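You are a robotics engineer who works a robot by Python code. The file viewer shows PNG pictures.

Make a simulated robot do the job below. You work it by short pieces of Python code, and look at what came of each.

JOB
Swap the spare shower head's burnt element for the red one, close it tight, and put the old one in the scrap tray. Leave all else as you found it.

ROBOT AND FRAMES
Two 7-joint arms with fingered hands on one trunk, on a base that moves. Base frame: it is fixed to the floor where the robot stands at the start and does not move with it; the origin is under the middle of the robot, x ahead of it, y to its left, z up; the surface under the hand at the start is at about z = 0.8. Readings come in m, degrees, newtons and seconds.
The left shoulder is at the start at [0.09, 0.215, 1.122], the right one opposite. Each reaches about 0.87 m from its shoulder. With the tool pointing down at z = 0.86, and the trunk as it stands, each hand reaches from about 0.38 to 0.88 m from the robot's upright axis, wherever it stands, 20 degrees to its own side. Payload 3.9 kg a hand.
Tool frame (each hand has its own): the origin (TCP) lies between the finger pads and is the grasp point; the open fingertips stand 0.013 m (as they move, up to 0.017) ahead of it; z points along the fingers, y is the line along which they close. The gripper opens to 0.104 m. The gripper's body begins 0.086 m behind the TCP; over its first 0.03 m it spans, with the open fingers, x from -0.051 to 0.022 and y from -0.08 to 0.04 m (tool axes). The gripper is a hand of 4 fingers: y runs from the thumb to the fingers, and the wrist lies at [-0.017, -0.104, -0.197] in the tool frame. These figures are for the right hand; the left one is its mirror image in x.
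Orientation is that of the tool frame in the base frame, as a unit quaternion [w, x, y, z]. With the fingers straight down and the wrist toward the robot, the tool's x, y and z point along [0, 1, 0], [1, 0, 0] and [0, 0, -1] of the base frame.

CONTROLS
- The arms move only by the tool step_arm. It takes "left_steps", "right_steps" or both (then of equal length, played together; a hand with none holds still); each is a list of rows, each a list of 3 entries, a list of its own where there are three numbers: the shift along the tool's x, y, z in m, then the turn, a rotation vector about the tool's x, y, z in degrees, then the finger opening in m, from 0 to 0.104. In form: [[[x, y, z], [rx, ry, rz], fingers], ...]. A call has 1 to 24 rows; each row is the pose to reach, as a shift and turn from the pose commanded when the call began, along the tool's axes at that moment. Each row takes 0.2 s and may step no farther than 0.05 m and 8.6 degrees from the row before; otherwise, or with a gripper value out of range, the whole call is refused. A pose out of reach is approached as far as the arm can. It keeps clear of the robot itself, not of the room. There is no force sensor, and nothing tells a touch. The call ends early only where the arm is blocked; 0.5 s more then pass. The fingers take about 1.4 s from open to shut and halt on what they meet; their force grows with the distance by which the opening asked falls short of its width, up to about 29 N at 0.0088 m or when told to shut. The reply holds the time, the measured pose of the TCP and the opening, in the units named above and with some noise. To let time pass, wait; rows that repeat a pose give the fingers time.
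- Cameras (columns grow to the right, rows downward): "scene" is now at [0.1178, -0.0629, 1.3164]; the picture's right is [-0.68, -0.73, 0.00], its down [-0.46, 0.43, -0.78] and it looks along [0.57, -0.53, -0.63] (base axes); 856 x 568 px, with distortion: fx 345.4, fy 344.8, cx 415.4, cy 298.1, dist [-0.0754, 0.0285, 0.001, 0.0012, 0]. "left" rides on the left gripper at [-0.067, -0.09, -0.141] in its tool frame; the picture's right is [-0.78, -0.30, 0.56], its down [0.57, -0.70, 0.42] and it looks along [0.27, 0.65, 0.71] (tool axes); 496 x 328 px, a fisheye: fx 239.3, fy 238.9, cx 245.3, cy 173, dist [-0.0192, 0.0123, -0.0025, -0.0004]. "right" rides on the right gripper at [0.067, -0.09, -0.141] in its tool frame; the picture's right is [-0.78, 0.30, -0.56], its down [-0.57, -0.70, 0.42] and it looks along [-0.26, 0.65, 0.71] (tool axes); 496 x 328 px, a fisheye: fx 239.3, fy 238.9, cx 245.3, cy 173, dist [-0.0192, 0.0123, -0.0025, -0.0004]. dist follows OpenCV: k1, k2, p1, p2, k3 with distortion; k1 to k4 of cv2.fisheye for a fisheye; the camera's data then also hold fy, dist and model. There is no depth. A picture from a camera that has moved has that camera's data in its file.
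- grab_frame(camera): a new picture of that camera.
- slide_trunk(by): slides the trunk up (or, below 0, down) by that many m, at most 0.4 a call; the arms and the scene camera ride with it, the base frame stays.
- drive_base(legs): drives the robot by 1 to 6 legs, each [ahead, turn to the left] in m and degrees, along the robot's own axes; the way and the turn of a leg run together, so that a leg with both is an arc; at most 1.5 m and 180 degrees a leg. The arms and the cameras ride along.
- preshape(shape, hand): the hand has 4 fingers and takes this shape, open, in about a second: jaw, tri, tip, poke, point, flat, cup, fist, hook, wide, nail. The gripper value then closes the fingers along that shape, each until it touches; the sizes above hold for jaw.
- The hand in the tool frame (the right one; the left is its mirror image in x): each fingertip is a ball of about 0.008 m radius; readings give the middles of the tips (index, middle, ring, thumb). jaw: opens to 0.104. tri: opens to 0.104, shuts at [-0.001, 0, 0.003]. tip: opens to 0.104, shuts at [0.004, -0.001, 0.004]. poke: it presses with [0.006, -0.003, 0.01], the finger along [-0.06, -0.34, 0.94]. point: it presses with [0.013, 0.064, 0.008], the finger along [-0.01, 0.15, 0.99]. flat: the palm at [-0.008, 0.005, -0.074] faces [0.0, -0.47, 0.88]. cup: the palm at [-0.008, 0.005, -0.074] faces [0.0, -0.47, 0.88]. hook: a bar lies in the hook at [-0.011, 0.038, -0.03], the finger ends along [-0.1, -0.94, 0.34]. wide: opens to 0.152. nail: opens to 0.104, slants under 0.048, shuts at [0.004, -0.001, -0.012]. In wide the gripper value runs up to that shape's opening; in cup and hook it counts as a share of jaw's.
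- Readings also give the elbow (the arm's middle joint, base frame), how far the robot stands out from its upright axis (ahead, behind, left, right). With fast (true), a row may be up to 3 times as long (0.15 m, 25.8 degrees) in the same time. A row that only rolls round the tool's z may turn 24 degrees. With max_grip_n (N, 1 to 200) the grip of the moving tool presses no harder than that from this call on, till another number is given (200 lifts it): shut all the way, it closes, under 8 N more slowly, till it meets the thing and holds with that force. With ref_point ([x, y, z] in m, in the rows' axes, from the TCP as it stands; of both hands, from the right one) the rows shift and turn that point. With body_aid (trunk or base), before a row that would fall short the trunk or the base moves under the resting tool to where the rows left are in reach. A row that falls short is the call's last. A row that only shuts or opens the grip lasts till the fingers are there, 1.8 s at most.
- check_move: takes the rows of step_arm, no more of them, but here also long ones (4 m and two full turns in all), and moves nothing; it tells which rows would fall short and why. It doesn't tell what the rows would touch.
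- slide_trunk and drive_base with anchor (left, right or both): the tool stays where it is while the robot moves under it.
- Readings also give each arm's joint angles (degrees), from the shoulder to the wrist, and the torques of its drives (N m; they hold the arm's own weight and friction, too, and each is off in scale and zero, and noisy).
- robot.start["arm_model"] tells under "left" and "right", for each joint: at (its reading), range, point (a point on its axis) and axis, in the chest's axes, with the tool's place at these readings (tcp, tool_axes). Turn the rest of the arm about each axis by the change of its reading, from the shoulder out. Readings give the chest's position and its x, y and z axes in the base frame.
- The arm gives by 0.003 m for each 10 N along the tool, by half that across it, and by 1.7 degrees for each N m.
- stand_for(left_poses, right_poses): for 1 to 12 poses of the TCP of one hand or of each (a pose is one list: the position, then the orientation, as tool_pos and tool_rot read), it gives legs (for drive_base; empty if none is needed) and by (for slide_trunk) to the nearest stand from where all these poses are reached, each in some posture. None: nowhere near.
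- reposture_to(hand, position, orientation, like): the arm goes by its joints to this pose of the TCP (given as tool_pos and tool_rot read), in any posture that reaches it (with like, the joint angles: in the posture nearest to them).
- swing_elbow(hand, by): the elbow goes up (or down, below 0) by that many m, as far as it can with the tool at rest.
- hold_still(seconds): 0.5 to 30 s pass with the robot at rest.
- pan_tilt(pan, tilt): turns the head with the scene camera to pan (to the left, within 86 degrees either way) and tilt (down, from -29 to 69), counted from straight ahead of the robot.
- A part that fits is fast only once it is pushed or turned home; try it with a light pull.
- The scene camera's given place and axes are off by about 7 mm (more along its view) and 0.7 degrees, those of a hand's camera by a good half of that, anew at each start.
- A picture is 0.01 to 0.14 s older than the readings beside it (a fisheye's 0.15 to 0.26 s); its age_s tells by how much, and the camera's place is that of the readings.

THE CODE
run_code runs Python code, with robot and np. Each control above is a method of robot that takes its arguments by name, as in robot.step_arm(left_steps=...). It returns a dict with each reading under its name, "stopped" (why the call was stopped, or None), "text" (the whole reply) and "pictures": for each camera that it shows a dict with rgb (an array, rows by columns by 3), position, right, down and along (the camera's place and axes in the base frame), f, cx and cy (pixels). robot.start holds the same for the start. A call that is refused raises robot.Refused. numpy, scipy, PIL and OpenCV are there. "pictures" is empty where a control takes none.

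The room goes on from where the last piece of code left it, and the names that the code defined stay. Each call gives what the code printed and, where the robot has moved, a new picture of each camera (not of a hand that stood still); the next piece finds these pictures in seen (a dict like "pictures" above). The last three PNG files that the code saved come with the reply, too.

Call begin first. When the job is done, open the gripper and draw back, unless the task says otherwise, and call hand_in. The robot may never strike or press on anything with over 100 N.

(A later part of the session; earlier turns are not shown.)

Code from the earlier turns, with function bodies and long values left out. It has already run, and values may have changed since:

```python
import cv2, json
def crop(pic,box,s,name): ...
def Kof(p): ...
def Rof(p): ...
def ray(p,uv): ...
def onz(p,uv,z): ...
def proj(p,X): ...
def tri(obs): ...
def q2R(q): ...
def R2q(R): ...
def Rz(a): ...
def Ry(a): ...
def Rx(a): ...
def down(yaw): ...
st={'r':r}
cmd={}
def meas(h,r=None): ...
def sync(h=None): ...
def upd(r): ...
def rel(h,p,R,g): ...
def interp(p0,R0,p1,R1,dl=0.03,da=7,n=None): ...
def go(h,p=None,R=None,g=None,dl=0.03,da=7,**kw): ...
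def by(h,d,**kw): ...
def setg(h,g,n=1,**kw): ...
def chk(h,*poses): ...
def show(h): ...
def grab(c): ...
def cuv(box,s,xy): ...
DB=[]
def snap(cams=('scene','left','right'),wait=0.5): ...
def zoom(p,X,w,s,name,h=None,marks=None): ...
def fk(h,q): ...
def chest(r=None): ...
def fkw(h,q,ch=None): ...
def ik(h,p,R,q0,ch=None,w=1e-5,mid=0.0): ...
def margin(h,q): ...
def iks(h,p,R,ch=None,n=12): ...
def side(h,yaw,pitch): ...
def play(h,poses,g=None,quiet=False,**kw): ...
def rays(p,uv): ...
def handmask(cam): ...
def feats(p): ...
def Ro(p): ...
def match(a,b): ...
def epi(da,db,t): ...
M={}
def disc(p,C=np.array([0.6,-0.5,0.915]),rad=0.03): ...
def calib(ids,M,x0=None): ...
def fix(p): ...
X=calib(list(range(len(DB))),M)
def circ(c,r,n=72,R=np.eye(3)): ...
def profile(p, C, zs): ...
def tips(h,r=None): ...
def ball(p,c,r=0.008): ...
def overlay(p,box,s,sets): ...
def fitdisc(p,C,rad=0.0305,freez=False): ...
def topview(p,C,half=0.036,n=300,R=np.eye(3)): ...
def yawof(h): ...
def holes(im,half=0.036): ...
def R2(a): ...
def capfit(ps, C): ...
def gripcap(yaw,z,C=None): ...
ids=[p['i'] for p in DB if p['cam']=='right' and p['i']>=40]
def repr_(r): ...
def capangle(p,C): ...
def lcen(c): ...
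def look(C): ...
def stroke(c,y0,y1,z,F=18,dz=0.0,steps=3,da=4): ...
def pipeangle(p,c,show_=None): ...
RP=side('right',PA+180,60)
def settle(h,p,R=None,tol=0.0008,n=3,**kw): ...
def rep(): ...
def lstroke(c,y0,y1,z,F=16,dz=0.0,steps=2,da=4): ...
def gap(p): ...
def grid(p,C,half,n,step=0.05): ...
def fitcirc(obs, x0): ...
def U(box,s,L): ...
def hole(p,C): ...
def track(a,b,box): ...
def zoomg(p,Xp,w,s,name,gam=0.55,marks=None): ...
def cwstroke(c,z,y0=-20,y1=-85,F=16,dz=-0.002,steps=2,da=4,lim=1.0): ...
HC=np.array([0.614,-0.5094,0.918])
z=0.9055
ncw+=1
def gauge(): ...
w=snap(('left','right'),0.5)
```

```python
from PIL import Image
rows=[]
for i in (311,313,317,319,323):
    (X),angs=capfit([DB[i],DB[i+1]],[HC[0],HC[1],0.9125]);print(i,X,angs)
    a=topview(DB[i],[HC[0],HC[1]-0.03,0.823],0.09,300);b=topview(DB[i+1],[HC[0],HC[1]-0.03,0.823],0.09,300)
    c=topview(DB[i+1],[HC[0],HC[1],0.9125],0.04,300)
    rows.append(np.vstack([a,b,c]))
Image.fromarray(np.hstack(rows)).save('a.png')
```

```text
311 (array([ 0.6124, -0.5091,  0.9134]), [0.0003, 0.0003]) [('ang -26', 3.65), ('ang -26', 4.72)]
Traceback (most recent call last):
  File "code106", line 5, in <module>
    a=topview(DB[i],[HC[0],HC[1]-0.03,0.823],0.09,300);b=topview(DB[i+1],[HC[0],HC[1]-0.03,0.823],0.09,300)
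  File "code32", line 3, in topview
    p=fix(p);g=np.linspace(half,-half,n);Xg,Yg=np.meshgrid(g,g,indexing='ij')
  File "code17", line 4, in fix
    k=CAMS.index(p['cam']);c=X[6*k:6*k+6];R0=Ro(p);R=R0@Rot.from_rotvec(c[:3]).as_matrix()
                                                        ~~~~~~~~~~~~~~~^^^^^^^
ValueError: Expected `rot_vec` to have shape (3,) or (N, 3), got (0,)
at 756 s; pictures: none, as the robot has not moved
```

```python
from scipy.optimize import OptimizeResult
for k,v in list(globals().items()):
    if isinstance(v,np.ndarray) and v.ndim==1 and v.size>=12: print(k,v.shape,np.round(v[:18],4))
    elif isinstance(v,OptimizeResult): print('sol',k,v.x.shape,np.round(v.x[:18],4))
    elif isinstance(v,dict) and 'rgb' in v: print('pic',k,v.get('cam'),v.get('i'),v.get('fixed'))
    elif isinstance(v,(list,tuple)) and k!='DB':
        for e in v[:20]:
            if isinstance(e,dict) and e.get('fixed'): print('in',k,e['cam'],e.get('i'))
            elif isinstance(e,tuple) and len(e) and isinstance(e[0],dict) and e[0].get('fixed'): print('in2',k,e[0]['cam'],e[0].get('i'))
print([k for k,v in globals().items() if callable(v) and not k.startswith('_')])
```

```text
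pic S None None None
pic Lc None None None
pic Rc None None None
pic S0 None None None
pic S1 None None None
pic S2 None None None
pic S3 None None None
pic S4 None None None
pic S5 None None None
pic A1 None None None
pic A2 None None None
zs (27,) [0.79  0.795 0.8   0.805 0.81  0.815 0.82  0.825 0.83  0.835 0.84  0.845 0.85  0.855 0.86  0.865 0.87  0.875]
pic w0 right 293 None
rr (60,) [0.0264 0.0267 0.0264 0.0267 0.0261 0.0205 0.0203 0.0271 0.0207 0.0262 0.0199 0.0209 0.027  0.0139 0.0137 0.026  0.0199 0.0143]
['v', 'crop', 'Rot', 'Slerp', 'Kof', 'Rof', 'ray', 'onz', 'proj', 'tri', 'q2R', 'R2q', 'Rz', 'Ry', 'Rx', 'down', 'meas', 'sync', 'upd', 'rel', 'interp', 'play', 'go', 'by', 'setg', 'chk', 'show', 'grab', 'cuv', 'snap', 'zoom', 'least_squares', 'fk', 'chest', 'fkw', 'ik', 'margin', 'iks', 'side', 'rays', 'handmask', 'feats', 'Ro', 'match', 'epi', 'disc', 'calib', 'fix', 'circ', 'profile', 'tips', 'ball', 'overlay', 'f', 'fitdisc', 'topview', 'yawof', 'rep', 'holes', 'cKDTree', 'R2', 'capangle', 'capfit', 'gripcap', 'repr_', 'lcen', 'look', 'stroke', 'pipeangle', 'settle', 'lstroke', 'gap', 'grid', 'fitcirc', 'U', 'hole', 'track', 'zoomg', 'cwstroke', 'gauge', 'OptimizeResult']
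at 756 s; pictures: none, as the robot has not moved
```

```python
print(ids)
X=calib(ids,M);XCAL=X.copy()
print(capangle(DB[311],[HC[0],HC[1],0.9118]),capangle(DB[321],[HC[0],HC[1],0.9125]))
```

```text
[41, 44, 47, 50, 52, 55, 58, 59, 60, 61, 62, 63, 66, 69, 71, 73, 75, 77, 79, 81, 83]
Traceback (most recent call last):
  File "code110", line 2, in <module>
    X=calib(ids,M);XCAL=X.copy()
  File "code16", line 15, in calib
    A=np.vstack(A);B=np.vstack(B);IA=np.array(IA);IB=np.array(IB)
ValueError: need at least one array to concatenate
at 756 s; pictures: none, as the robot has not moved
```

```python
cid=sorted({i for k in M for i in k});print(cid,[i for i in cid if DB[i].get('disc') is not None])
X=calib(cid,M);XCAL=X.copy()
print(capangle(DB[311],[HC[0],HC[1],0.9118]),capangle(DB[321],[HC[0],HC[1],0.9125]))
```

```text
[0, 1, 2, 3, 4, 5, 6, 7, 8, 9, 10, 11, 12, 13, 14, 15, 16, 17, 18, 19, 20, 21, 22, 23, 24, 25, 26] [0, 1, 3, 4, 5, 6, 8, 9, 10, 11, 12, 13, 14, 15, 16, 17, 18, 19, 20, 21, 22, 23, 24, 25, 26]
med 0.0008110679574450244 0.0015132910392702658
scene [0.3509 0.5018 0.3219] [ 2.4891 -6.2714  1.0581] sd [0.052  0.0568 0.0608] [0.5454 0.7339 0.8044]
left [-0.0315  0.0691 -0.3183] [ 6.2416 -6.0974  5.306 ] sd [0.0521 0.0476 0.0533] [0.5712 0.5261 0.6464]
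right [-0.046  -0.1048  0.2624] [ 0.791  -2.7304  0.4628] sd [0.0485 0.047  0.0526] [0.5647 0.4815 0.6478]
disc [ 0.6092 -0.5105  0.9122  0.0305] [0.0004 0.0003 0.0009 0.0001]
noise [0.0376 0.0393 0.0394] [0.3197 0.4854 0.4279]
('ang -26', array([ 0.6137, -0.5102]), 3.64) ('ang 12', array([ 0.6178, -0.5119]), 3.46)
at 756 s; pictures: none, as the robot has not moved
```

```python
rows=[]
for i in (311,313,317,319,323):
    cc_,angs=capfit([DB[i],DB[i+1]],[HC[0],HC[1],0.9125]);print(i,cc_,angs)
    a=topview(DB[i],[HC[0],HC[1]-0.03,0.823],0.09,300);b=topview(DB[i+1],[HC[0],HC[1]-0.03,0.823],0.09,300)
    c=topview(DB[i+1],[HC[0],HC[1],0.9125],0.04,300)
    rows.append(np.vstack([a,b,c]))
Image.fromarray(np.hstack(rows)).save('a.png')
```

```text
311 (array([ 0.6124, -0.5091,  0.9134]), [0.0003, 0.0003]) [('ang -26', 3.64), ('ang -26', 4.72)]
313 (array([ 0.6151, -0.5084,  0.9139]), [0.0002, 0.0002]) [('ang 20', 3.53), ('ang 22', 4.48)]
317 (array([ 0.6164, -0.509 ,  0.9139]), [0.0004, 0.0004]) [('ang 14', 3.61), ('ang 16', 4.64)]
319 (array([ 0.617 , -0.5089,  0.9138]), [0.0002, 0.0002]) [('ang 12', 3.46), ('ang 15', 4.72)]
323 (array([ 0.6136, -0.5108,  0.916 ]), [0.0007, 0.0007]) [('ang 12', 3.46), ('ang 12', 4.77)]
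at 756 s; pictures: a.png
```

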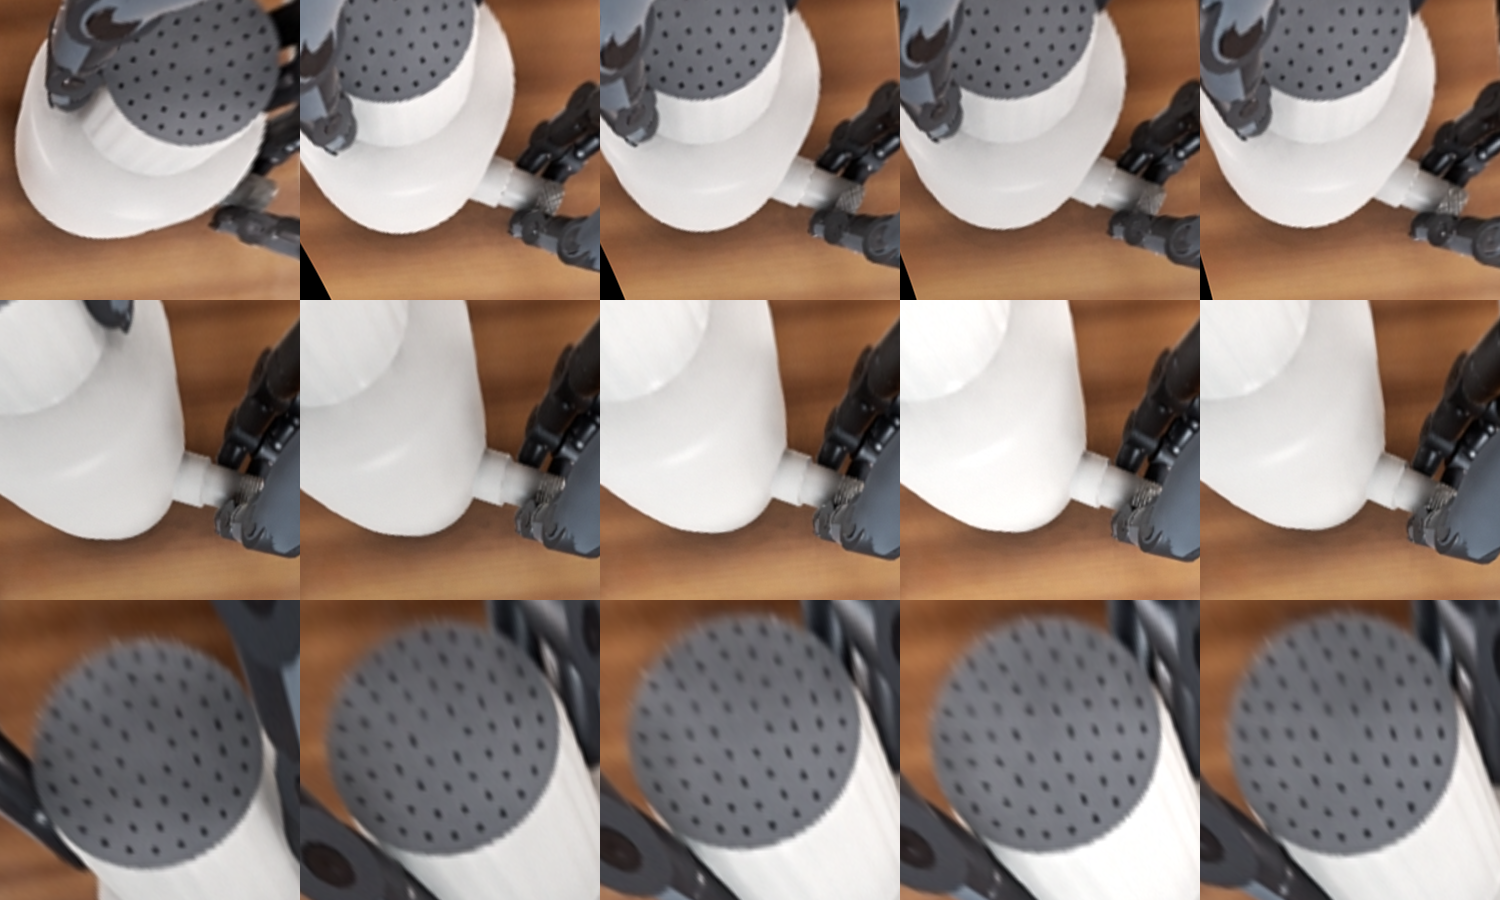

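```python
for a in (-46,-43,-40):
    go('left',[HC[0],HC[1],0.904],down(a),da=2);rep()
    if yawof('left')-a<0.15:break
setg('left',0.09,1);go('left',[HC[0],HC[1],0.909],down(-20),g=0.09,da=6)
w=snap(('left','right'),0.5);rep()
def pv(w,name='a.png'):
    cc_,angs=capfit([w['left'],w['right']],[HC[0],HC[1],0.9125]);print(cc_,angs)
    ims_=[]
    for c in ('left','right'):
        im=topview(w[c],[HC[0]-0.015,HC[1]-0.065,0.823],0.04,640).copy()
        for a in range(-115,-89,5):
            q=[(int((0.04-(cc_[0][0]+r_*np.cos(np.radians(a))-HC[0]+0.015))/0.08*639),int((0.04-(cc_[0][1]+r_*np.sin(np.radians(a))-HC[1]+0.065))/0.08*639)) for r_ in (0.03,0.11)]
            cv2.line(im,q[0][::-1],q[1][::-1],(255,0,0) if a==-100 else (0,160,255),1)
        ims_.append(im)
    Image.fromarray(np.hstack(ims_)).save(name)
pv(w)
```

```text
L [ 0.6179 -0.5102  0.9063] err [ 3.9 -0.8  2.3] yaw -44.5 [-0.8 -0.6  1.5] g 0.053 [22.5, 5.84, 8.47, 0.97, -1.16, -0.02, -0.8] | R [ 0.1  1.7 -1.2] [ 0.3 -0.1 -0.6] 0.0144
L [ 0.6162 -0.51    0.9053] err [ 2.2 -0.6  1.3] yaw -41.8 [-0.6 -0.6  1.2] g 0.0524 [22.2, 6.39, 9.56, 0.11, -1.07, -0.02, -0.72] | R [ 0.6  1.7 -1.2] [ 0.3 -0.1 -0.6] 0.0144
L [ 0.6174 -0.5111  0.9056] err [ 3.4 -1.7  1.6] yaw -39.4 [-0.6 -0.4  0.6] g 0.0522 [19.82, 6.08, 8.16, -0.41, -0.78, -0.25, -0.49] | R [-1.2  1.8  0.1] [ 0.2 -0.2 -0.5] 0.0144
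L [ 0.616  -0.5095  0.9091] err [ 2.  -0.1  0.1] yaw -20.4 [-0.4  0.3 -0.4] g 0.0895 [23.75, 8.45, 9.45, -2.43, -1.34, 0.12, 0.06] | R [ 0.7 -0.9  1. ] [ 0.  -0.1 -0.1] 0.0153
(array([ 0.6044, -0.5079,  0.9134]), [0.0001, 0.0001]) [('ang 25', 3.57), ('ang 25', 4.8)]
at 761 s; pictures: scene, left, a.png
```

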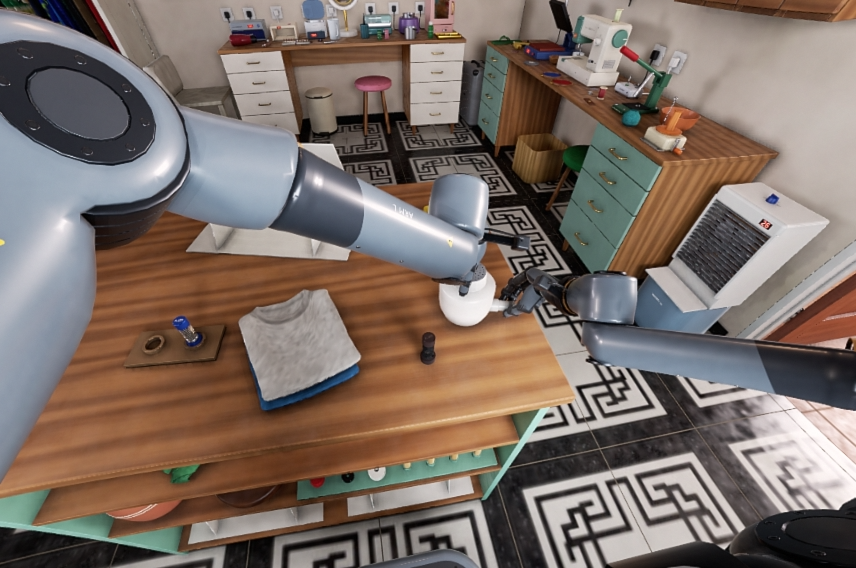

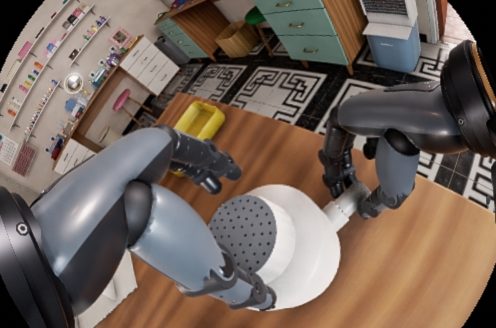

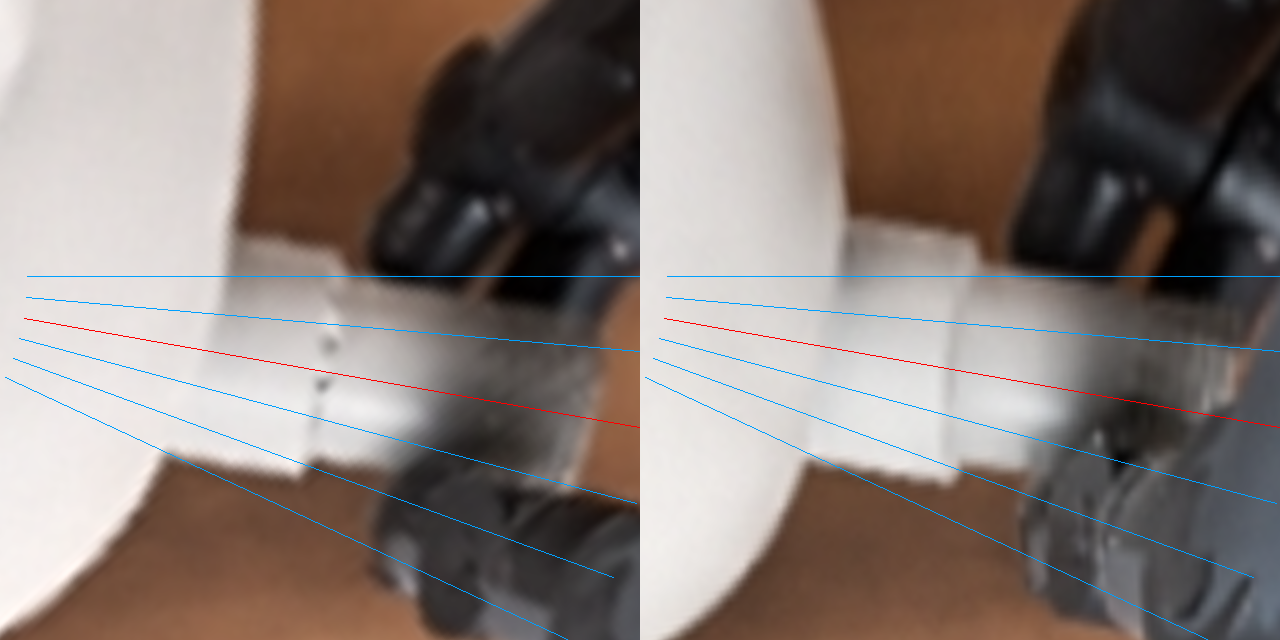

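```python
HC[0]=0.6055;HC[1]=-0.5082
settle('left',[HC[0],HC[1],0.906],down(-20),tol=0.0012,n=2)
setg('left',0.05,1,max_grip_n=6);setg('left',0.04,2,max_grip_n=200);rep()
go('left',[HC[0],HC[1],0.9005]);rep()
LOG=[]
def g2():
    w=snap(('left','right'),0.5);cc_,angs=capfit([w['left'],w['right']],[HC[0],HC[1],0.913]);print('    ',cc_[0],angs);LOG.append(w);return w
g2()
for a in (-26,-31,-36,-40):
    go('left',[HC[0],HC[1],0.9005],down(a),da=2);rep();w=g2()
    if yawof('left')-a>2.3:break
def strip(L,name='a.png'):
    Image.fromarray(np.hstack([np.vstack([topview(w[c],[HC[0]-0.01,HC[1]-0.055,0.823],0.055,300) for c in ('left','right')]) for w in L])).save(name)
strip(LOG)
```

```text
L [ 0.6062 -0.5081  0.9061] err [1.2 0.2 0.8] yaw -20.4 [-0.4  0.3 -0.4] g 0.0541 [23.62, 8.25, 9.82, -2.6, -1.16, 0.15, 0.08] | R [-1.2  0.3 -1. ] [ 0.1 -0.3  0.1] 0.0153
L [ 0.606  -0.508   0.9057] err [0.5 0.2 5.2] yaw -20.4 [-0.1 -0.1 -0.4] g 0.0538 [19.23, 6.94, 6.83, -1.79, -0.71, -0.11, 0.14] | R [-1.6  0.5 -0.9] [ 0.  -0.3  0.1] 0.0153
     [ 0.6065 -0.5082  0.9152] [('ang 23', 3.59), ('ang 23', 4.47)]
L [ 0.6083 -0.5062  0.9041] err [2.8 2.  3.6] yaw -25.7 [ 0.  -0.3  0.3] g 0.053 [20.97, 6.09, 9.74, -0.14, -0.91, 0.56, -0.04] | R [-0.8 -0.6 -1.2] [ 0.1 -0.3  0.1] 0.015
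     [ 0.6081 -0.5081  0.9149] [('ang 22', 3.5), ('ang 22', 4.55)]
L [ 0.609  -0.5064  0.9044] err [3.5 1.8 3.9] yaw -30.0 [-0.5 -0.5  1. ] g 0.0523 [20.39, 4.45, 10.72, 0.96, -0.85, 0.79, -0.34] | R [-1.5  0.9 -0.7] [ 0.  -0.2  0.1] 0.0149
     [ 0.6103 -0.5081  0.9139] [('ang 18', 3.51), ('ang 18', 4.64)]
L [ 0.611  -0.5068  0.904 ] err [5.5 1.4 3.5] yaw -34.5 [-0.4 -1.1  1.5] g 0.0525 [19.89, 3.83, 10.22, 2.27, -0.87, 0.82, -0.74] | R [-3.1  0.4 -2. ] [ 0.3 -0.2 -0.2] 0.0139
     [ 0.6108 -0.5094  0.9152] [('ang 17', 3.44), ('ang 16', 4.72)]
L [ 0.6129 -0.5081  0.905 ] err [7.4 0.1 4.5] yaw -37.5 [-0.5 -1.   2.5] g 0.0524 [19.82, 2.56, 10.85, 2.55, -0.77, 0.77, -0.98] | R [-3.6  0.8 -2.1] [ 0.2 -0.3 -0.2] 0.0136
     [ 0.613  -0.5105  0.915 ] [('ang 12', 3.54), ('ang 13', 4.16)]
at 772 s; pictures: scene, right, left, a.png
```

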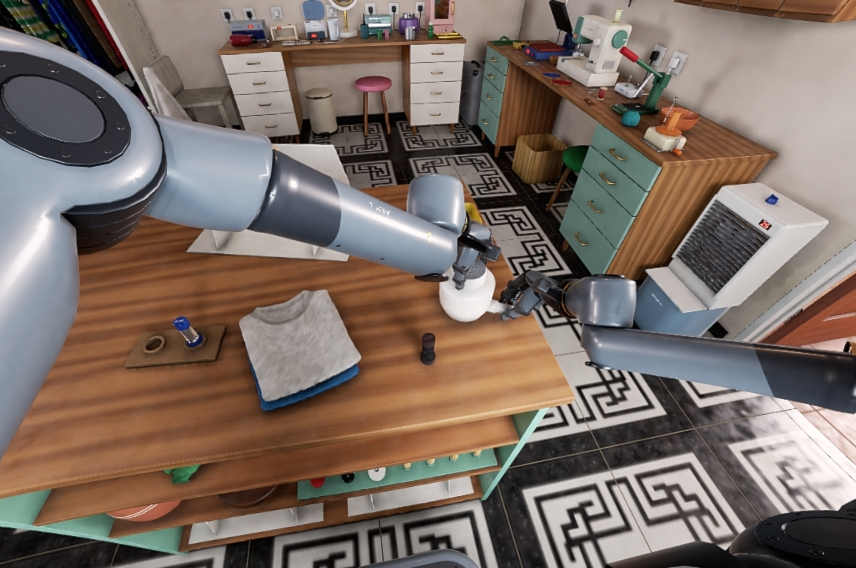

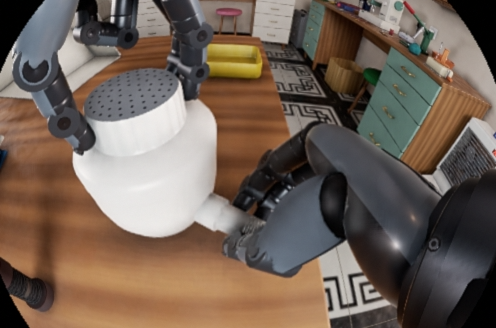

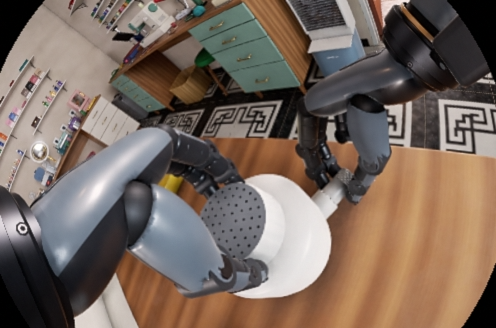

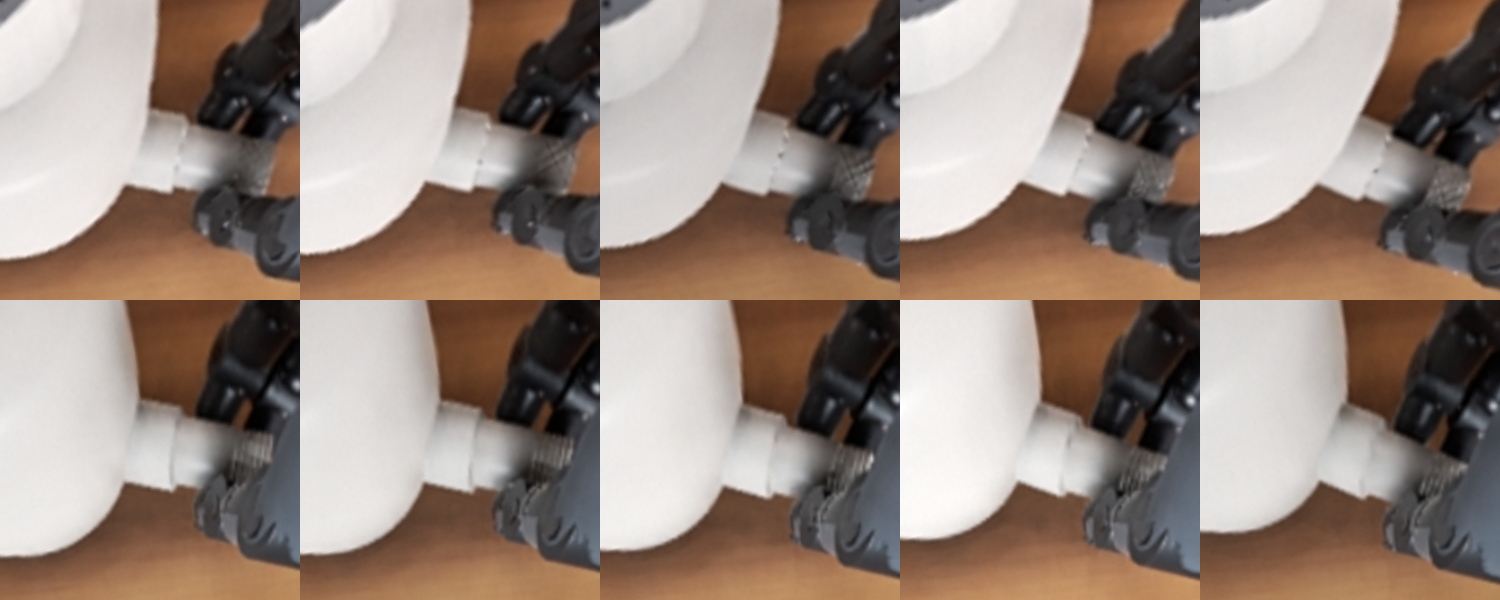

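```python
for a in (-35,-30,-26):
    go('left',[HC[0],HC[1],0.902],down(a),da=2);rep()
    if yawof('left')-a<0.2:break
w=g2()
last=None
for i in range(27,125):
    r_=DB[i]['r']
    if r_ is last: continue
    last=r_
    def yw(h):
        R=q2R(r_[h+'_tool_rot']);return np.degrees(np.arctan2(R[1,1],R[0,1]))
    try: print(i,DB[i]['cam'],[r_[k] for k in r_ if 'time' in k],'L',np.round(r_['left_tool_pos'],3),'%.1f'%yw('left'),r_['left_grip_width'],r_['left_joint torques'][-1],'R',np.round(r_['right_tool_pos'],3),'%.1f'%yw('right'),r_['right_grip_width'],r_['right_joint torques'][-1])
    except Exception as e: print(e,list(r_.keys()));break
```

```text
L [ 0.612  -0.5083  0.9055] err [ 6.5 -0.1  3.5] yaw -33.3 [-0.6 -1.1  1.7] g 0.0524 [20.72, 4.35, 10.41, 1.68, -0.74, 0.68, -0.76] | R [-1.5  1.8 -2.3] [ 0.1  0.  -0.3] 0.0149
L [ 0.6098 -0.5076  0.904 ] err [4.3 0.6 2. ] yaw -29.0 [-0.5 -0.8  1. ] g 0.0525 [20.88, 5.02, 9.76, 0.7, -0.74, 0.49, -0.56] | R [-1.5  0.7  0. ] [ 0.1  0.  -0.3] 0.0143
L [ 0.6092 -0.5088  0.9053] err [ 3.7 -0.6  3.3] yaw -25.3 [-0.3 -0.4  0.7] g 0.052 [20.65, 5.89, 8.91, -0.02, -0.5, 0.16, -0.27] | R [-1.   0.4  0.3] [ 0.1  0.  -0.3] 0.0144
     [ 0.6102 -0.5078  0.9147] [('ang 19', 3.46), ('ang 20', 4.48)]
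27 scene [95.6] L [ 0.583 -0.479  0.873] 37.9 0.1515 -0.07 R [ 0.501 -0.658  1.079] 25.0 0.1037 -0.05
29 scene [97.5] L [ 0.606 -0.507  0.859] 37.9 0.1515 -0.02 R [ 0.5   -0.659  1.08 ] 25.0 0.1037 -0.03
31 scene [100.4] L [ 0.61  -0.508  0.858] 38.0 0.1215 -0.01 R [ 0.5   -0.659  1.08 ] 25.0 0.1037 -0.03
33 scene [104.3] L [ 0.611 -0.514  0.857] 37.9 0.0971 -0.08 R [ 0.5   -0.659  1.08 ] 25.0 0.1037 0.0
35 right [106.3] L [ 0.611 -0.514  0.856] 37.9 0.1007 -0.07 R [ 0.6   -0.58   1.019] 10.0 0.0658 0.01
36 scene [108.0] L [ 0.611 -0.514  0.856] 38.1 0.0979 -0.07 R [ 0.613 -0.511  0.96 ] -10.0 0.0914 -0.05
39 scene [121.8] L [ 0.611 -0.514  0.856] 38.1 0.0981 -0.09 R [ 0.613 -0.513  0.952] 0.0 0.0914 -0.04
42 scene [125.8] L [ 0.61  -0.514  0.857] 38.1 0.0988 0.06 R [ 0.614 -0.514  0.907] -0.0 0.0543 -0.11
45 scene [130.6] L [ 0.609 -0.513  0.857] 40.1 0.0975 -0.23 R [ 0.615 -0.516  0.907] 17.8 0.0517 -0.85
48 scene [137.2] L [ 0.611 -0.513  0.857] 37.9 0.098 0.0 R [ 0.621 -0.59   1.003] 29.8 0.0895 -0.01
51 left [139.3] L [ 0.611 -0.513  0.857] 38.0 0.1215 0.0 R [ 0.621 -0.59   1.002] 29.8 0.0895 -0.01
53 scene [144.1] L [ 0.61  -0.511  0.858] 38.2 0.0936 -0.16 R [ 0.621 -0.59   1.001] 29.8 0.0895 -0.03
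56 scene [150.0] L [ 0.61  -0.51   0.858] 38.3 0.096 -0.26 R [ 0.61  -0.517  0.905] -0.4 0.0538 -0.01
59 right [150.7] L [ 0.61  -0.508  0.858] 38.9 0.0958 -0.44 R [ 0.61  -0.517  0.905] 4.6 0.0538 -0.29
60 right [151.4] L [ 0.61  -0.508  0.858] 39.5 0.0962 -0.53 R [ 0.612 -0.518  0.905] 9.8 0.054 -0.41
61 right [152.3] L [ 0.609 -0.506  0.859] 40.2 0.0963 -0.53 R [ 0.611 -0.52   0.906] 15.3 0.0527 -0.61
62 right [153.2] L [ 0.61  -0.504  0.858] 40.7 0.0967 -0.64 R [ 0.613 -0.519  0.907] 20.9 0.0521 -0.85
63 right [154.1] L [ 0.607 -0.506  0.858] 40.1 0.0967 -0.61 R [ 0.614 -0.521  0.907] 27.3 0.0505 -0.4
64 scene [154.6] L [ 0.607 -0.504  0.858] 39.9 0.0956 -0.53 R [ 0.614 -0.521  0.908] 27.7 0.0505 -0.29
67 scene [160.6] L [ 0.611 -0.511  0.859] 38.2 0.0956 0.07 R [ 0.618 -0.593  1.002] 30.0 0.0923 0.01
70 left [163.5] L [ 0.611 -0.51   0.859] 38.1 0.0956 0.06 R [ 0.618 -0.517  0.905] 30.0 0.0871 -0.05
72 left [166.2] L [ 0.611 -0.511  0.859] 37.9 0.0956 0.08 R [ 0.618 -0.517  0.905] 30.0 0.0603 -0.02
74 left [167.6] L [ 0.611 -0.511  0.858] 37.7 0.0956 0.2 R [ 0.617 -0.517  0.907] 25.6 0.0608 0.07
76 left [168.9] L [ 0.611 -0.511  0.858] 37.5 0.0956 0.08 R [ 0.618 -0.519  0.907] 20.6 0.0603 0.13
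78 left [170.6] L [ 0.61  -0.511  0.857] 38.6 0.0956 0.0 R [ 0.618 -0.518  0.907] 29.5 0.0602 -0.31
80 left [172.0] L [ 0.611 -0.51   0.857] 38.9 0.0956 0.0 R [ 0.617 -0.517  0.906] 34.8 0.0594 -0.57
82 left [173.2] L [ 0.61  -0.511  0.858] 38.7 0.0956 -0.06 R [ 0.617 -0.519  0.907] 41.3 0.0591 -0.26
84 left [178.4] L [ 0.611 -0.511  0.858] 38.1 0.0956 0.01 R [ 0.618 -0.519  0.905] 20.1 0.0579 -0.04
86 left [179.3] L [ 0.611 -0.511  0.858] 38.1 0.0956 0.07 R [ 0.618 -0.518  0.908] 20.1 0.0579 0.0
88 left [180.4] L [ 0.61  -0.512  0.859] 38.0 0.0956 -0.07 R [ 0.617 -0.519  0.91 ] 20.1 0.0575 0.03
90 right [181.7] L [ 0.61  -0.512  0.857] 38.2 0.0956 0.02 R [ 0.616 -0.519  0.908] 20.0 0.0534 -0.03
91 right [182.4] L [ 0.611 -0.512  0.857] 38.6 0.0956 -0.04 R [ 0.618 -0.519  0.906] 23.3 0.0536 -0.34
92 right [183.1] L [ 0.61  -0.512  0.857] 39.0 0.0955 -0.06 R [ 0.619 -0.52   0.907] 26.8 0.0529 -0.38
93 right [184.0] L [ 0.61  -0.51   0.856] 39.5 0.0958 -0.28 R [ 0.619 -0.521  0.908] 30.3 0.0518 -0.14
94 right [185.0] L [ 0.609 -0.507  0.859] 38.6 0.0912 -0.38 R [ 0.619 -0.522  0.912] 35.1 0.0508 0.22
95 right [185.9] L [ 0.608 -0.507  0.859] 38.6 0.0911 -0.43 R [ 0.621 -0.523  0.911] 39.3 0.0511 0.28
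96 scene [190.2] L [ 0.61  -0.51   0.858] 37.9 0.1294 0.0 R [ 0.62  -0.518  0.908] 39.8 0.0583 -0.05
99 right [195.3] L [ 0.621 -0.518  0.857] 38.3 0.1098 -0.26 R [ 0.619 -0.519  0.906] 39.8 0.0565 0.17
100 right [196.2] L [ 0.623 -0.516  0.858] 38.7 0.1094 -0.36 R [ 0.621 -0.521  0.908] 47.1 0.0568 0.0
101 right [197.3] L [ 0.62  -0.517  0.857] 38.9 0.1093 -0.36 R [ 0.62  -0.521  0.908] 58.8 0.0568 0.01
102 right [198.6] L [ 0.62  -0.517  0.857] 38.8 0.1065 -0.55 R [ 0.618 -0.522  0.908] 74.1 0.0553 0.02
103 right [199.9] L [ 0.622 -0.516  0.857] 38.9 0.1089 -0.43 R [ 0.617 -0.52   0.907] 89.2 0.054 -0.27
104 scene [206.0] L [ 0.619 -0.518  0.857] 38.1 0.1023 -0.08 R [ 0.62  -0.586  0.99 ] 30.2 0.0912 -0.08
107 left [208.0] L [ 0.619 -0.518  0.857] 38.0 0.1359 -0.01 R [ 0.621 -0.586  0.99 ] 30.4 0.0912 -0.04
109 scene [218.8] L [ 0.605 -0.505  0.859] 38.1 0.1359 -0.02 R [ 0.611 -0.512  0.906] 29.9 0.0895 -0.05
112 left [223.4] L [ 0.606 -0.509  0.858] 38.1 0.082 -0.06 R [ 0.608 -0.509  0.909] 0.0 0.0895 -0.07
114 right [228.3] L [ 0.606 -0.508  0.856] 38.1 0.0811 0.01 R [ 0.615 -0.535  0.906] 14.5 0.0587 -0.02
115 right [229.5] L [ 0.606 -0.508  0.856] 38.1 0.0899 -0.06 R [ 0.614 -0.534  0.906] 29.8 0.0586 -0.1
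116 right [230.8] L [ 0.606 -0.508  0.856] 38.2 0.0813 -0.13 R [ 0.615 -0.534  0.906] 44.8 0.0585 -0.03
117 right [231.9] L [ 0.606 -0.508  0.856] 38.2 0.0901 -0.04 R [ 0.614 -0.534  0.906] 59.6 0.0585 -0.06
118 right [233.0] L [ 0.606 -0.508  0.856] 38.2 0.0901 -0.06 R [ 0.614 -0.534  0.906] 74.7 0.0588 -0.04
119 scene [233.5] L [ 0.606 -0.508  0.856] 38.2 0.0901 -0.06 R [ 0.614 -0.534  0.907] 74.7 0.0588 -0.01
120 left [239.3] L [ 0.606 -0.508  0.858] 38.0 0.1332 0.01 R [ 0.609 -0.51   0.907] 74.8 0.0588 -0.03
123 left [244.9] L [ 0.607 -0.508  0.857] 38.3 0.0982 -0.09 R [ 0.61  -0.51   0.907] 74.7 0.0569 -0.06
at 775 s; pictures: scene, left
```

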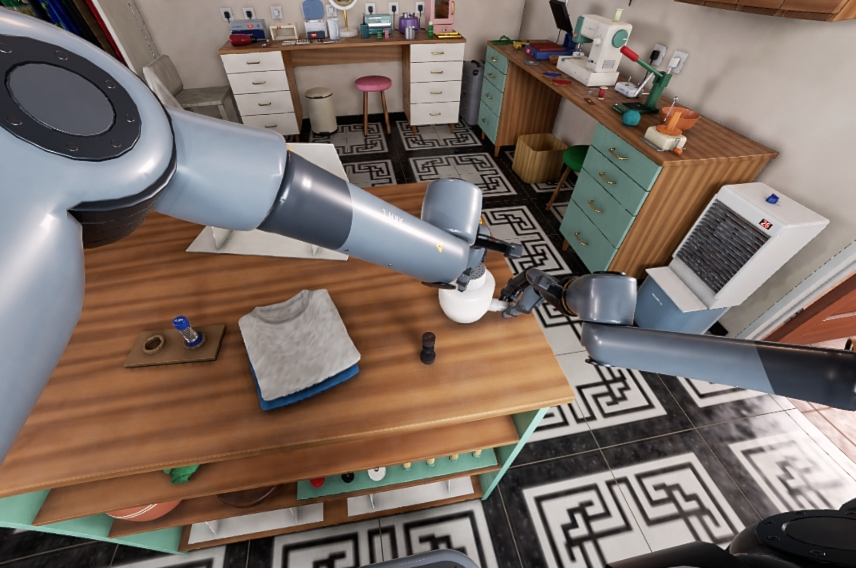

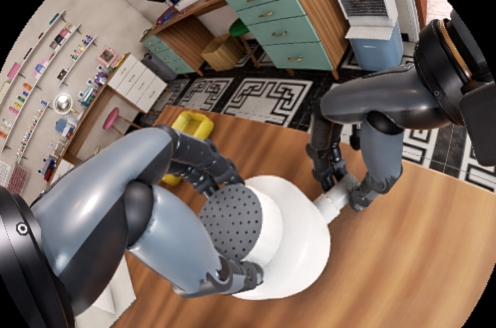

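```python
last=None
for i in range(120,200):
    r_=DB[i]['r']
    if r_ is last: continue
    last=r_
    def yw(h):
        R=q2R(r_[h+'_tool_rot']);return np.degrees(np.arctan2(R[1,1],R[0,1]))
    print(i,DB[i]['cam'],[r_[k] for k in r_ if 'time' in k],'L',np.round(r_['left_tool_pos'],3),'%.1f'%yw('left'),r_['left_grip_width'],r_['left_joint torques'][-1],'R',np.round(r_['right_tool_pos'],3),'%.1f'%yw('right'),r_['right_grip_width'],r_['right_joint torques'][-1])
```

```text
120 left [239.3] L [ 0.606 -0.508  0.858] 38.0 0.1332 0.01 R [ 0.609 -0.51   0.907] 74.8 0.0588 -0.03
123 left [244.9] L [ 0.607 -0.508  0.857] 38.3 0.0982 -0.09 R [ 0.61  -0.51   0.907] 74.7 0.0569 -0.06
126 left [247.1] L [ 0.606 -0.508  0.856] 38.2 0.1075 -0.02 R [ 0.61  -0.511  0.906] 74.8 0.0913 -0.04
128 left [250.7] L [ 0.606 -0.509  0.857] 38.0 0.1018 0.01 R [ 0.609 -0.512  0.908] -0.1 0.0909 -0.03
130 left [254.7] L [ 0.606 -0.508  0.857] 38.0 0.1018 -0.03 R [ 0.622 -0.62   1.   ] 29.8 0.0909 -0.01
133 right [259.9] L [ 0.539 -0.34   1.038] 38.0 0.1018 0.02 R [ 0.638 -0.555  0.96 ] -0.1 0.0889 -0.08
134 scene [264.8] L [ 0.539 -0.34   1.038] 38.0 0.1018 0.0 R [ 0.64  -0.558  0.912] -0.1 0.0586 -0.02
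136 scene [270.5] L [ 0.539 -0.34   1.038] 38.0 0.1018 -0.03 R [ 0.61  -0.511  0.912] 67.7 0.0567 0.03
137 scene [275.9] L [ 0.54  -0.339  1.04 ] 38.0 0.1018 0.0 R [ 0.598 -0.6    0.99 ] 40.0 0.0913 -0.04
140 scene [280.2] L [ 0.54  -0.339  1.04 ] 38.0 0.1018 -0.03 R [ 0.585 -0.613  0.868] -13.4 0.0544 -0.08
143 scene [285.3] L [ 0.54  -0.339  1.04 ] 38.0 0.1018 -0.02 R [ 0.589 -0.592  0.827] -13.5 0.0157 -0.1
146 scene [293.7] L [ 0.6   -0.452  0.997] -40.4 0.0906 0.06 R [ 0.589 -0.592  0.827] -13.4 0.0147 -0.08
149 left [308.8] L [ 0.61  -0.51   0.909] -52.8 0.0601 0.18 R [ 0.589 -0.592  0.827] -13.4 0.0152 -0.06
150 left [310.9] L [ 0.609 -0.51   0.909] -20.2 0.0604 0.16 R [ 0.589 -0.592  0.827] -13.5 0.0146 -0.18
151 right [311.4] L [ 0.61  -0.51   0.909] -20.2 0.0604 0.13 R [ 0.589 -0.592  0.827] -13.5 0.0146 -0.17
152 right [312.4] L [ 0.61  -0.51   0.911] -20.4 0.0605 0.12 R [ 0.59  -0.592  0.828] -13.5 0.0147 -0.2
153 left [325.3] L [ 0.609 -0.51   0.91 ] -20.4 0.0576 0.08 R [ 0.588 -0.591  0.826] -13.5 0.0143 -0.22
154 right [325.8] L [ 0.609 -0.51   0.91 ] -20.5 0.0576 0.1 R [ 0.588 -0.591  0.826] -13.5 0.0142 -0.18
155 right [326.7] L [ 0.609 -0.51   0.911] -20.5 0.0576 0.1 R [ 0.589 -0.591  0.826] -13.4 0.014 -0.23
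156 left [337.5] L [ 0.61  -0.509  0.91 ] -20.0 0.0591 0.22 R [ 0.588 -0.592  0.826] -13.5 0.0142 -0.1
157 right [338.0] L [ 0.61  -0.509  0.91 ] -20.0 0.0591 0.1 R [ 0.588 -0.592  0.826] -13.5 0.0142 -0.11
158 right [339.0] L [ 0.612 -0.51   0.911] -20.0 0.0591 0.14 R [ 0.589 -0.592  0.826] -13.4 0.0153 -0.12
159 left [350.8] L [ 0.609 -0.51   0.91 ] -20.2 0.059 0.28 R [ 0.588 -0.592  0.826] -13.4 0.0143 -0.04
160 right [351.3] L [ 0.609 -0.51   0.91 ] -20.1 0.059 0.23 R [ 0.588 -0.592  0.826] -13.5 0.0142 -0.02
161 right [352.4] L [ 0.609 -0.509  0.911] -20.1 0.059 0.11 R [ 0.589 -0.592  0.827] -13.3 0.0142 -0.16
162 left [363.8] L [ 0.608 -0.51   0.91 ] -20.0 0.0588 0.22 R [ 0.59  -0.591  0.826] -13.5 0.0144 -0.11
163 right [364.3] L [ 0.608 -0.51   0.91 ] -20.1 0.0588 0.13 R [ 0.59  -0.591  0.826] -13.5 0.0144 -0.12
164 right [365.3] L [ 0.61  -0.51   0.912] -20.1 0.0588 0.17 R [ 0.589 -0.592  0.826] -13.3 0.0144 -0.17
165 left [377.8] L [ 0.61  -0.51   0.911] -20.0 0.0587 0.25 R [ 0.589 -0.593  0.826] -13.4 0.0144 -0.07
166 right [378.3] L [ 0.61  -0.509  0.911] -20.0 0.0587 0.18 R [ 0.589 -0.593  0.826] -13.4 0.0144 -0.11
167 right [379.2] L [ 0.61  -0.51   0.912] -20.0 0.0587 0.25 R [ 0.59  -0.591  0.828] -13.4 0.0144 -0.18
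168 left [391.1] L [ 0.609 -0.509  0.912] -20.2 0.058 0.12 R [ 0.59  -0.592  0.827] -13.5 0.0144 -0.08
169 right [391.6] L [ 0.609 -0.509  0.912] -20.2 0.058 0.15 R [ 0.59  -0.592  0.827] -13.5 0.0144 -0.13
170 right [392.6] L [ 0.609 -0.51   0.915] -20.4 0.058 0.1 R [ 0.59  -0.592  0.827] -13.5 0.0144 -0.13
171 right [394.6] L [ 0.61  -0.512  0.927] -20.2 0.058 0.08 R [ 0.59  -0.592  0.827] -13.5 0.0144 -0.14
172 right [396.4] L [ 0.61  -0.509  0.947] -20.2 0.058 0.1 R [ 0.59  -0.592  0.827] -13.5 0.0144 -0.14
173 scene [398.0] L [ 0.608 -0.51   0.986] -20.2 0.0581 0.09 R [ 0.59  -0.592  0.827] -13.5 0.0144 -0.12
176 scene [399.7] L [ 0.621 -0.481  1.041] -29.7 0.0581 0.05 R [ 0.59  -0.592  0.827] -13.5 0.0144 -0.12
179 scene [406.9] L [ 0.721 -0.38   0.839] -30.2 0.0582 0.09 R [ 0.59  -0.592  0.827] -13.5 0.0144 -0.13
182 scene [411.8] L [ 0.665 -0.438  0.961] 0.2 0.0902 0.05 R [ 0.59  -0.592  0.827] -13.4 0.0144 -0.1
185 left [413.7] L [ 0.623 -0.44   0.966] -30.2 0.0902 0.11 R [ 0.59  -0.592  0.827] -13.4 0.0144 -0.13
186 left [415.2] L [ 0.661 -0.49   0.968] -50.0 0.0902 0.14 R [ 0.59  -0.592  0.827] -13.4 0.0144 -0.1
187 scene [421.2] L [ 0.608 -0.509  0.898] -50.0 0.0412 0.03 R [ 0.59  -0.592  0.827] -13.5 0.0143 -0.2
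190 right [422.1] L [ 0.608 -0.51   0.898] -50.0 0.0412 0.06 R [ 0.59  -0.592  0.827] -13.5 0.0143 -0.14
191 right [423.3] L [ 0.609 -0.51   0.9  ] -50.0 0.0408 0.07 R [ 0.59  -0.592  0.827] -13.5 0.0143 -0.2
192 right [424.2] L [ 0.609 -0.51   0.901] -50.0 0.0407 0.14 R [ 0.589 -0.591  0.828] -13.5 0.0143 -0.26
193 right [429.9] L [ 0.607 -0.51   0.898] -21.8 0.0404 0.67 R [ 0.591 -0.592  0.828] -13.0 0.0157 -0.08
195 right [430.9] L [ 0.606 -0.509  0.9  ] -21.5 0.0403 0.66 R [ 0.589 -0.592  0.828] -12.9 0.0157 -0.13
197 scene [440.8] L [ 0.607 -0.509  0.901] -87.8 0.0787 0.16 R [ 0.589 -0.591  0.827] -13.5 0.0167 -0.03
at 775 s; pictures: none, as the robot has not moved
```

```python
go('left',[HC[0]+0.002,HC[1],0.9045],down(-23),da=2);rep()
setg('left',0.098,1);go('left',[HC[0],HC[1],0.909],down(-20),g=0.098,da=6)
w=snap(('left','right'),0.5);rep();pv(w)
```

```text
L [ 0.6093 -0.509   0.9057] err [ 1.8 -0.8  1.2] yaw -23.0 [ 0.1 -0.1 -0. ] g 0.0521 [22.51, 7.87, 8.62, -1.82, -0.93, 0.05, -0.06] | R [0.1 0.4 0.2] [ 0.  -0.2 -0.2] 0.0143
L [ 0.6055 -0.5073  0.9095] err [0.  0.9 0.5] yaw -20.2 [ 0.2  0.1 -0.2] g 0.0976 [23.35, 8.33, 9.58, -2.82, -1.33, 0.05, 0.04] | R [-0.3  0.1  0.1] [ 0.  -0.1 -0.1] 0.0143
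(array([ 0.612 , -0.5067,  0.9127]), [0.0004, 0.0004]) [('ang 21', 3.76), ('ang 22', 4.8)]
at 779 s; pictures: scene, left, a.png
```

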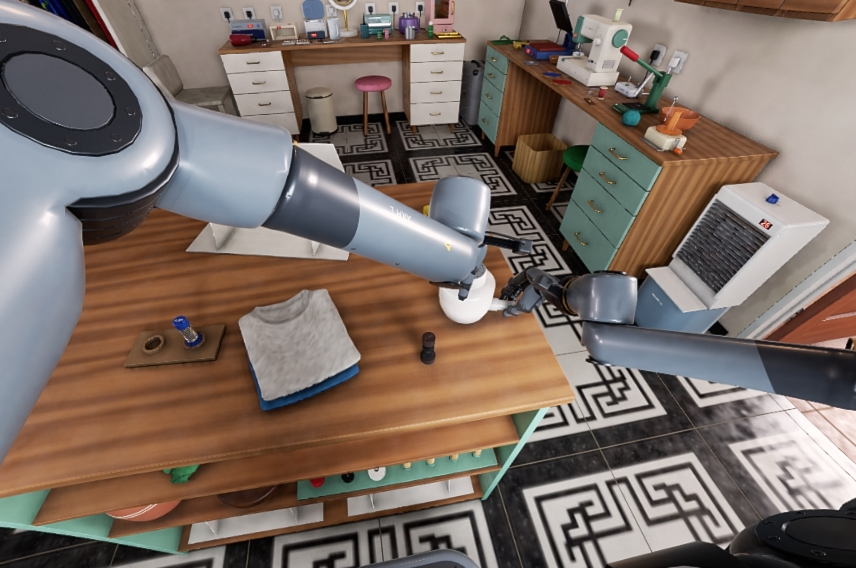

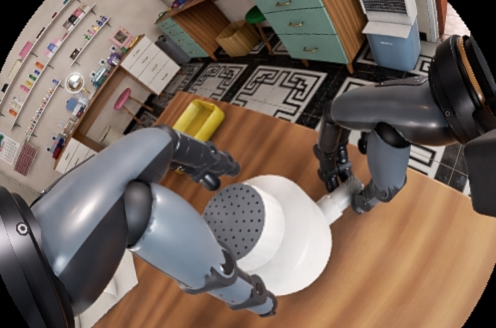

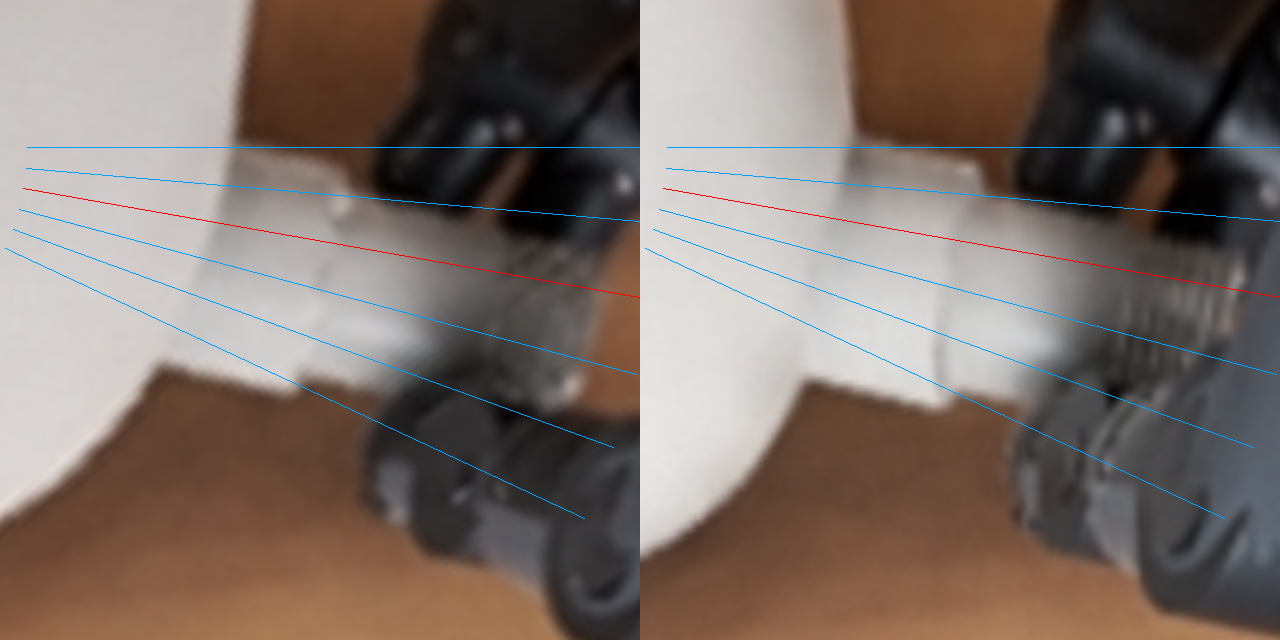

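```python
go('left',[HC[0]+0.004,HC[1],0.97],down(-20),g=0.098,dl=0.02)
go('left',[0.57,-0.40,1.02],down(-10))
print(st['r']['stopped'])
setg('right',0.018,1,max_grip_n=8);setg('right',0.05,2)
w=snap(('scene','left','right'),0.5);rep()
print(cmd['right'][0],RP[:,2])
```

```text
None
L [ 0.5711 -0.4     1.0197] err [ 1.1  0.  -0.3] yaw -10.3 [ 0.1 -0.1 -0.3] g 0.0976 [21.14, 6.65, 9.55, -3.16, -1.53, 0.09, 0.12] | R [-0.2  0.1 -0.1] [ 0.  -0.1 -0.2] 0.0503
[ 0.5893 -0.5912  0.8265] [ 0.115   0.4866 -0.866 ]
at 784 s; pictures: scene, right, left
```

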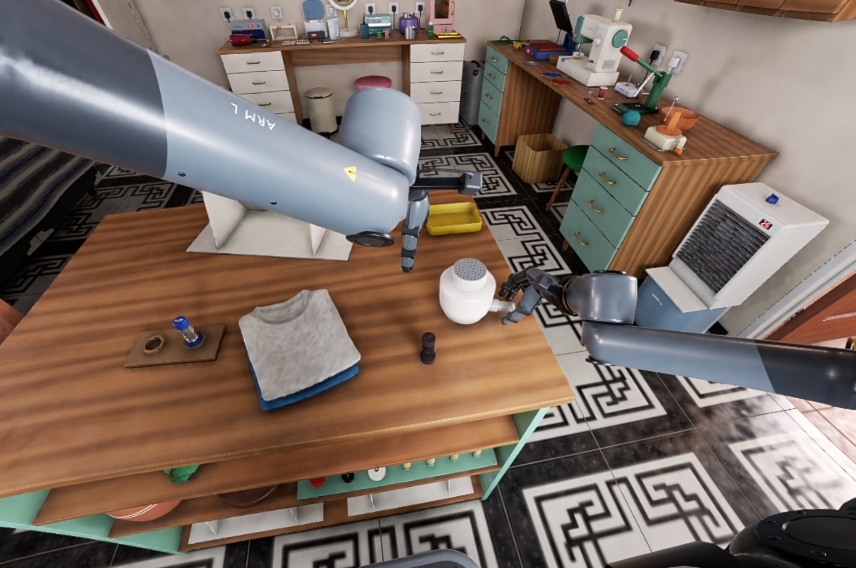

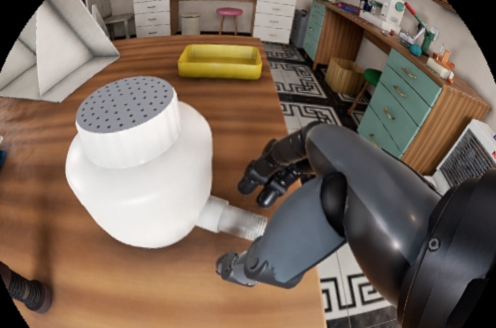

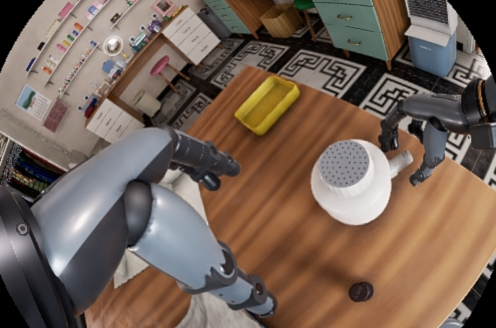

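```python
go('right',cmd['right'][0]-0.07*RP[:,2],dl=0.015)
go('right',[0.56,-0.62,0.99])
go('left',[0.52,-0.18,1.04],down(0))
w=snap(('scene','right','left'),0.5)
print(st['r']['text'][:1800])
zoomg(w['scene'],[0.915,-0.525,0.82],45,8,'a.png',gam=1)
zoomg(w['scene'],[0.495,-0.425,0.835],30,10,'b.png',gam=0.6)
```

```text
time_s: 789.6
left_tool_pos: [0.5206, -0.1803, 1.0398]
left_tool_rot: [-0.001, 0.708, 0.706, -0.001]
left_grip_width: 0.0976
left_shape: tri
left_fingertips: [[-0.0115, 0.0574, 0.0045], [0.0107, 0.0574, 0.0034], [0.0301, -0.0073, -0.054], [0.0, -0.0581, 0.0017]]
left_joint angles: [132.7, 80.4, -124.9, 134.7, 73.8, -50.0, 77.7]
left_joint torques: [17.42, -0.01, 11.84, -1.59, -1.81, 0.16, 0.13]
left_elbow: [0.166, 0.0696, 1.3346]
right_tool_pos: [0.5592, -0.6191, 0.9907]
right_tool_rot: [-0.16, 0.758, 0.598, 0.204]
right_grip_width: 0.0503
right_shape: tri
right_fingertips: [[0.01, 0.0331, 0.004], [-0.0111, 0.0322, 0.0049], [-0.0298, -0.0061, -0.0541], [0.0009, -0.0338, 0.0033]]
right_joint angles: [28.8, 122.6, -45.5, 137.0, 62.2, -19.4, 95.9]
right_joint torques: [7.75, 8.38, 7.29, -2.22, -0.82, 0.48, -0.02]
right_elbow: [0.1321, -0.8405, 1.2843]
trunk travel left (down, up): [-0.593, 0.347]
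robot x, y, heading: [0.012, -0.3739, 6.7]
stands out: [0.61, 0.238, 0.498, 0.555]
chest position: [0.0087, -0.3747, 1.1403]
chest axes: [[0.9933, 0.1157, -0.0001], [-0.1157, 0.9933, 0.0002], [0.0002, -0.0002, 1.0]]
head pan, tilt: [-9.9, 48.0]
a.png pic 344 box (406, 171) s 8
b.png pic 344 box (398, 317) s 10
at 790 s; pictures: scene, right, left, a.png, b.png
```

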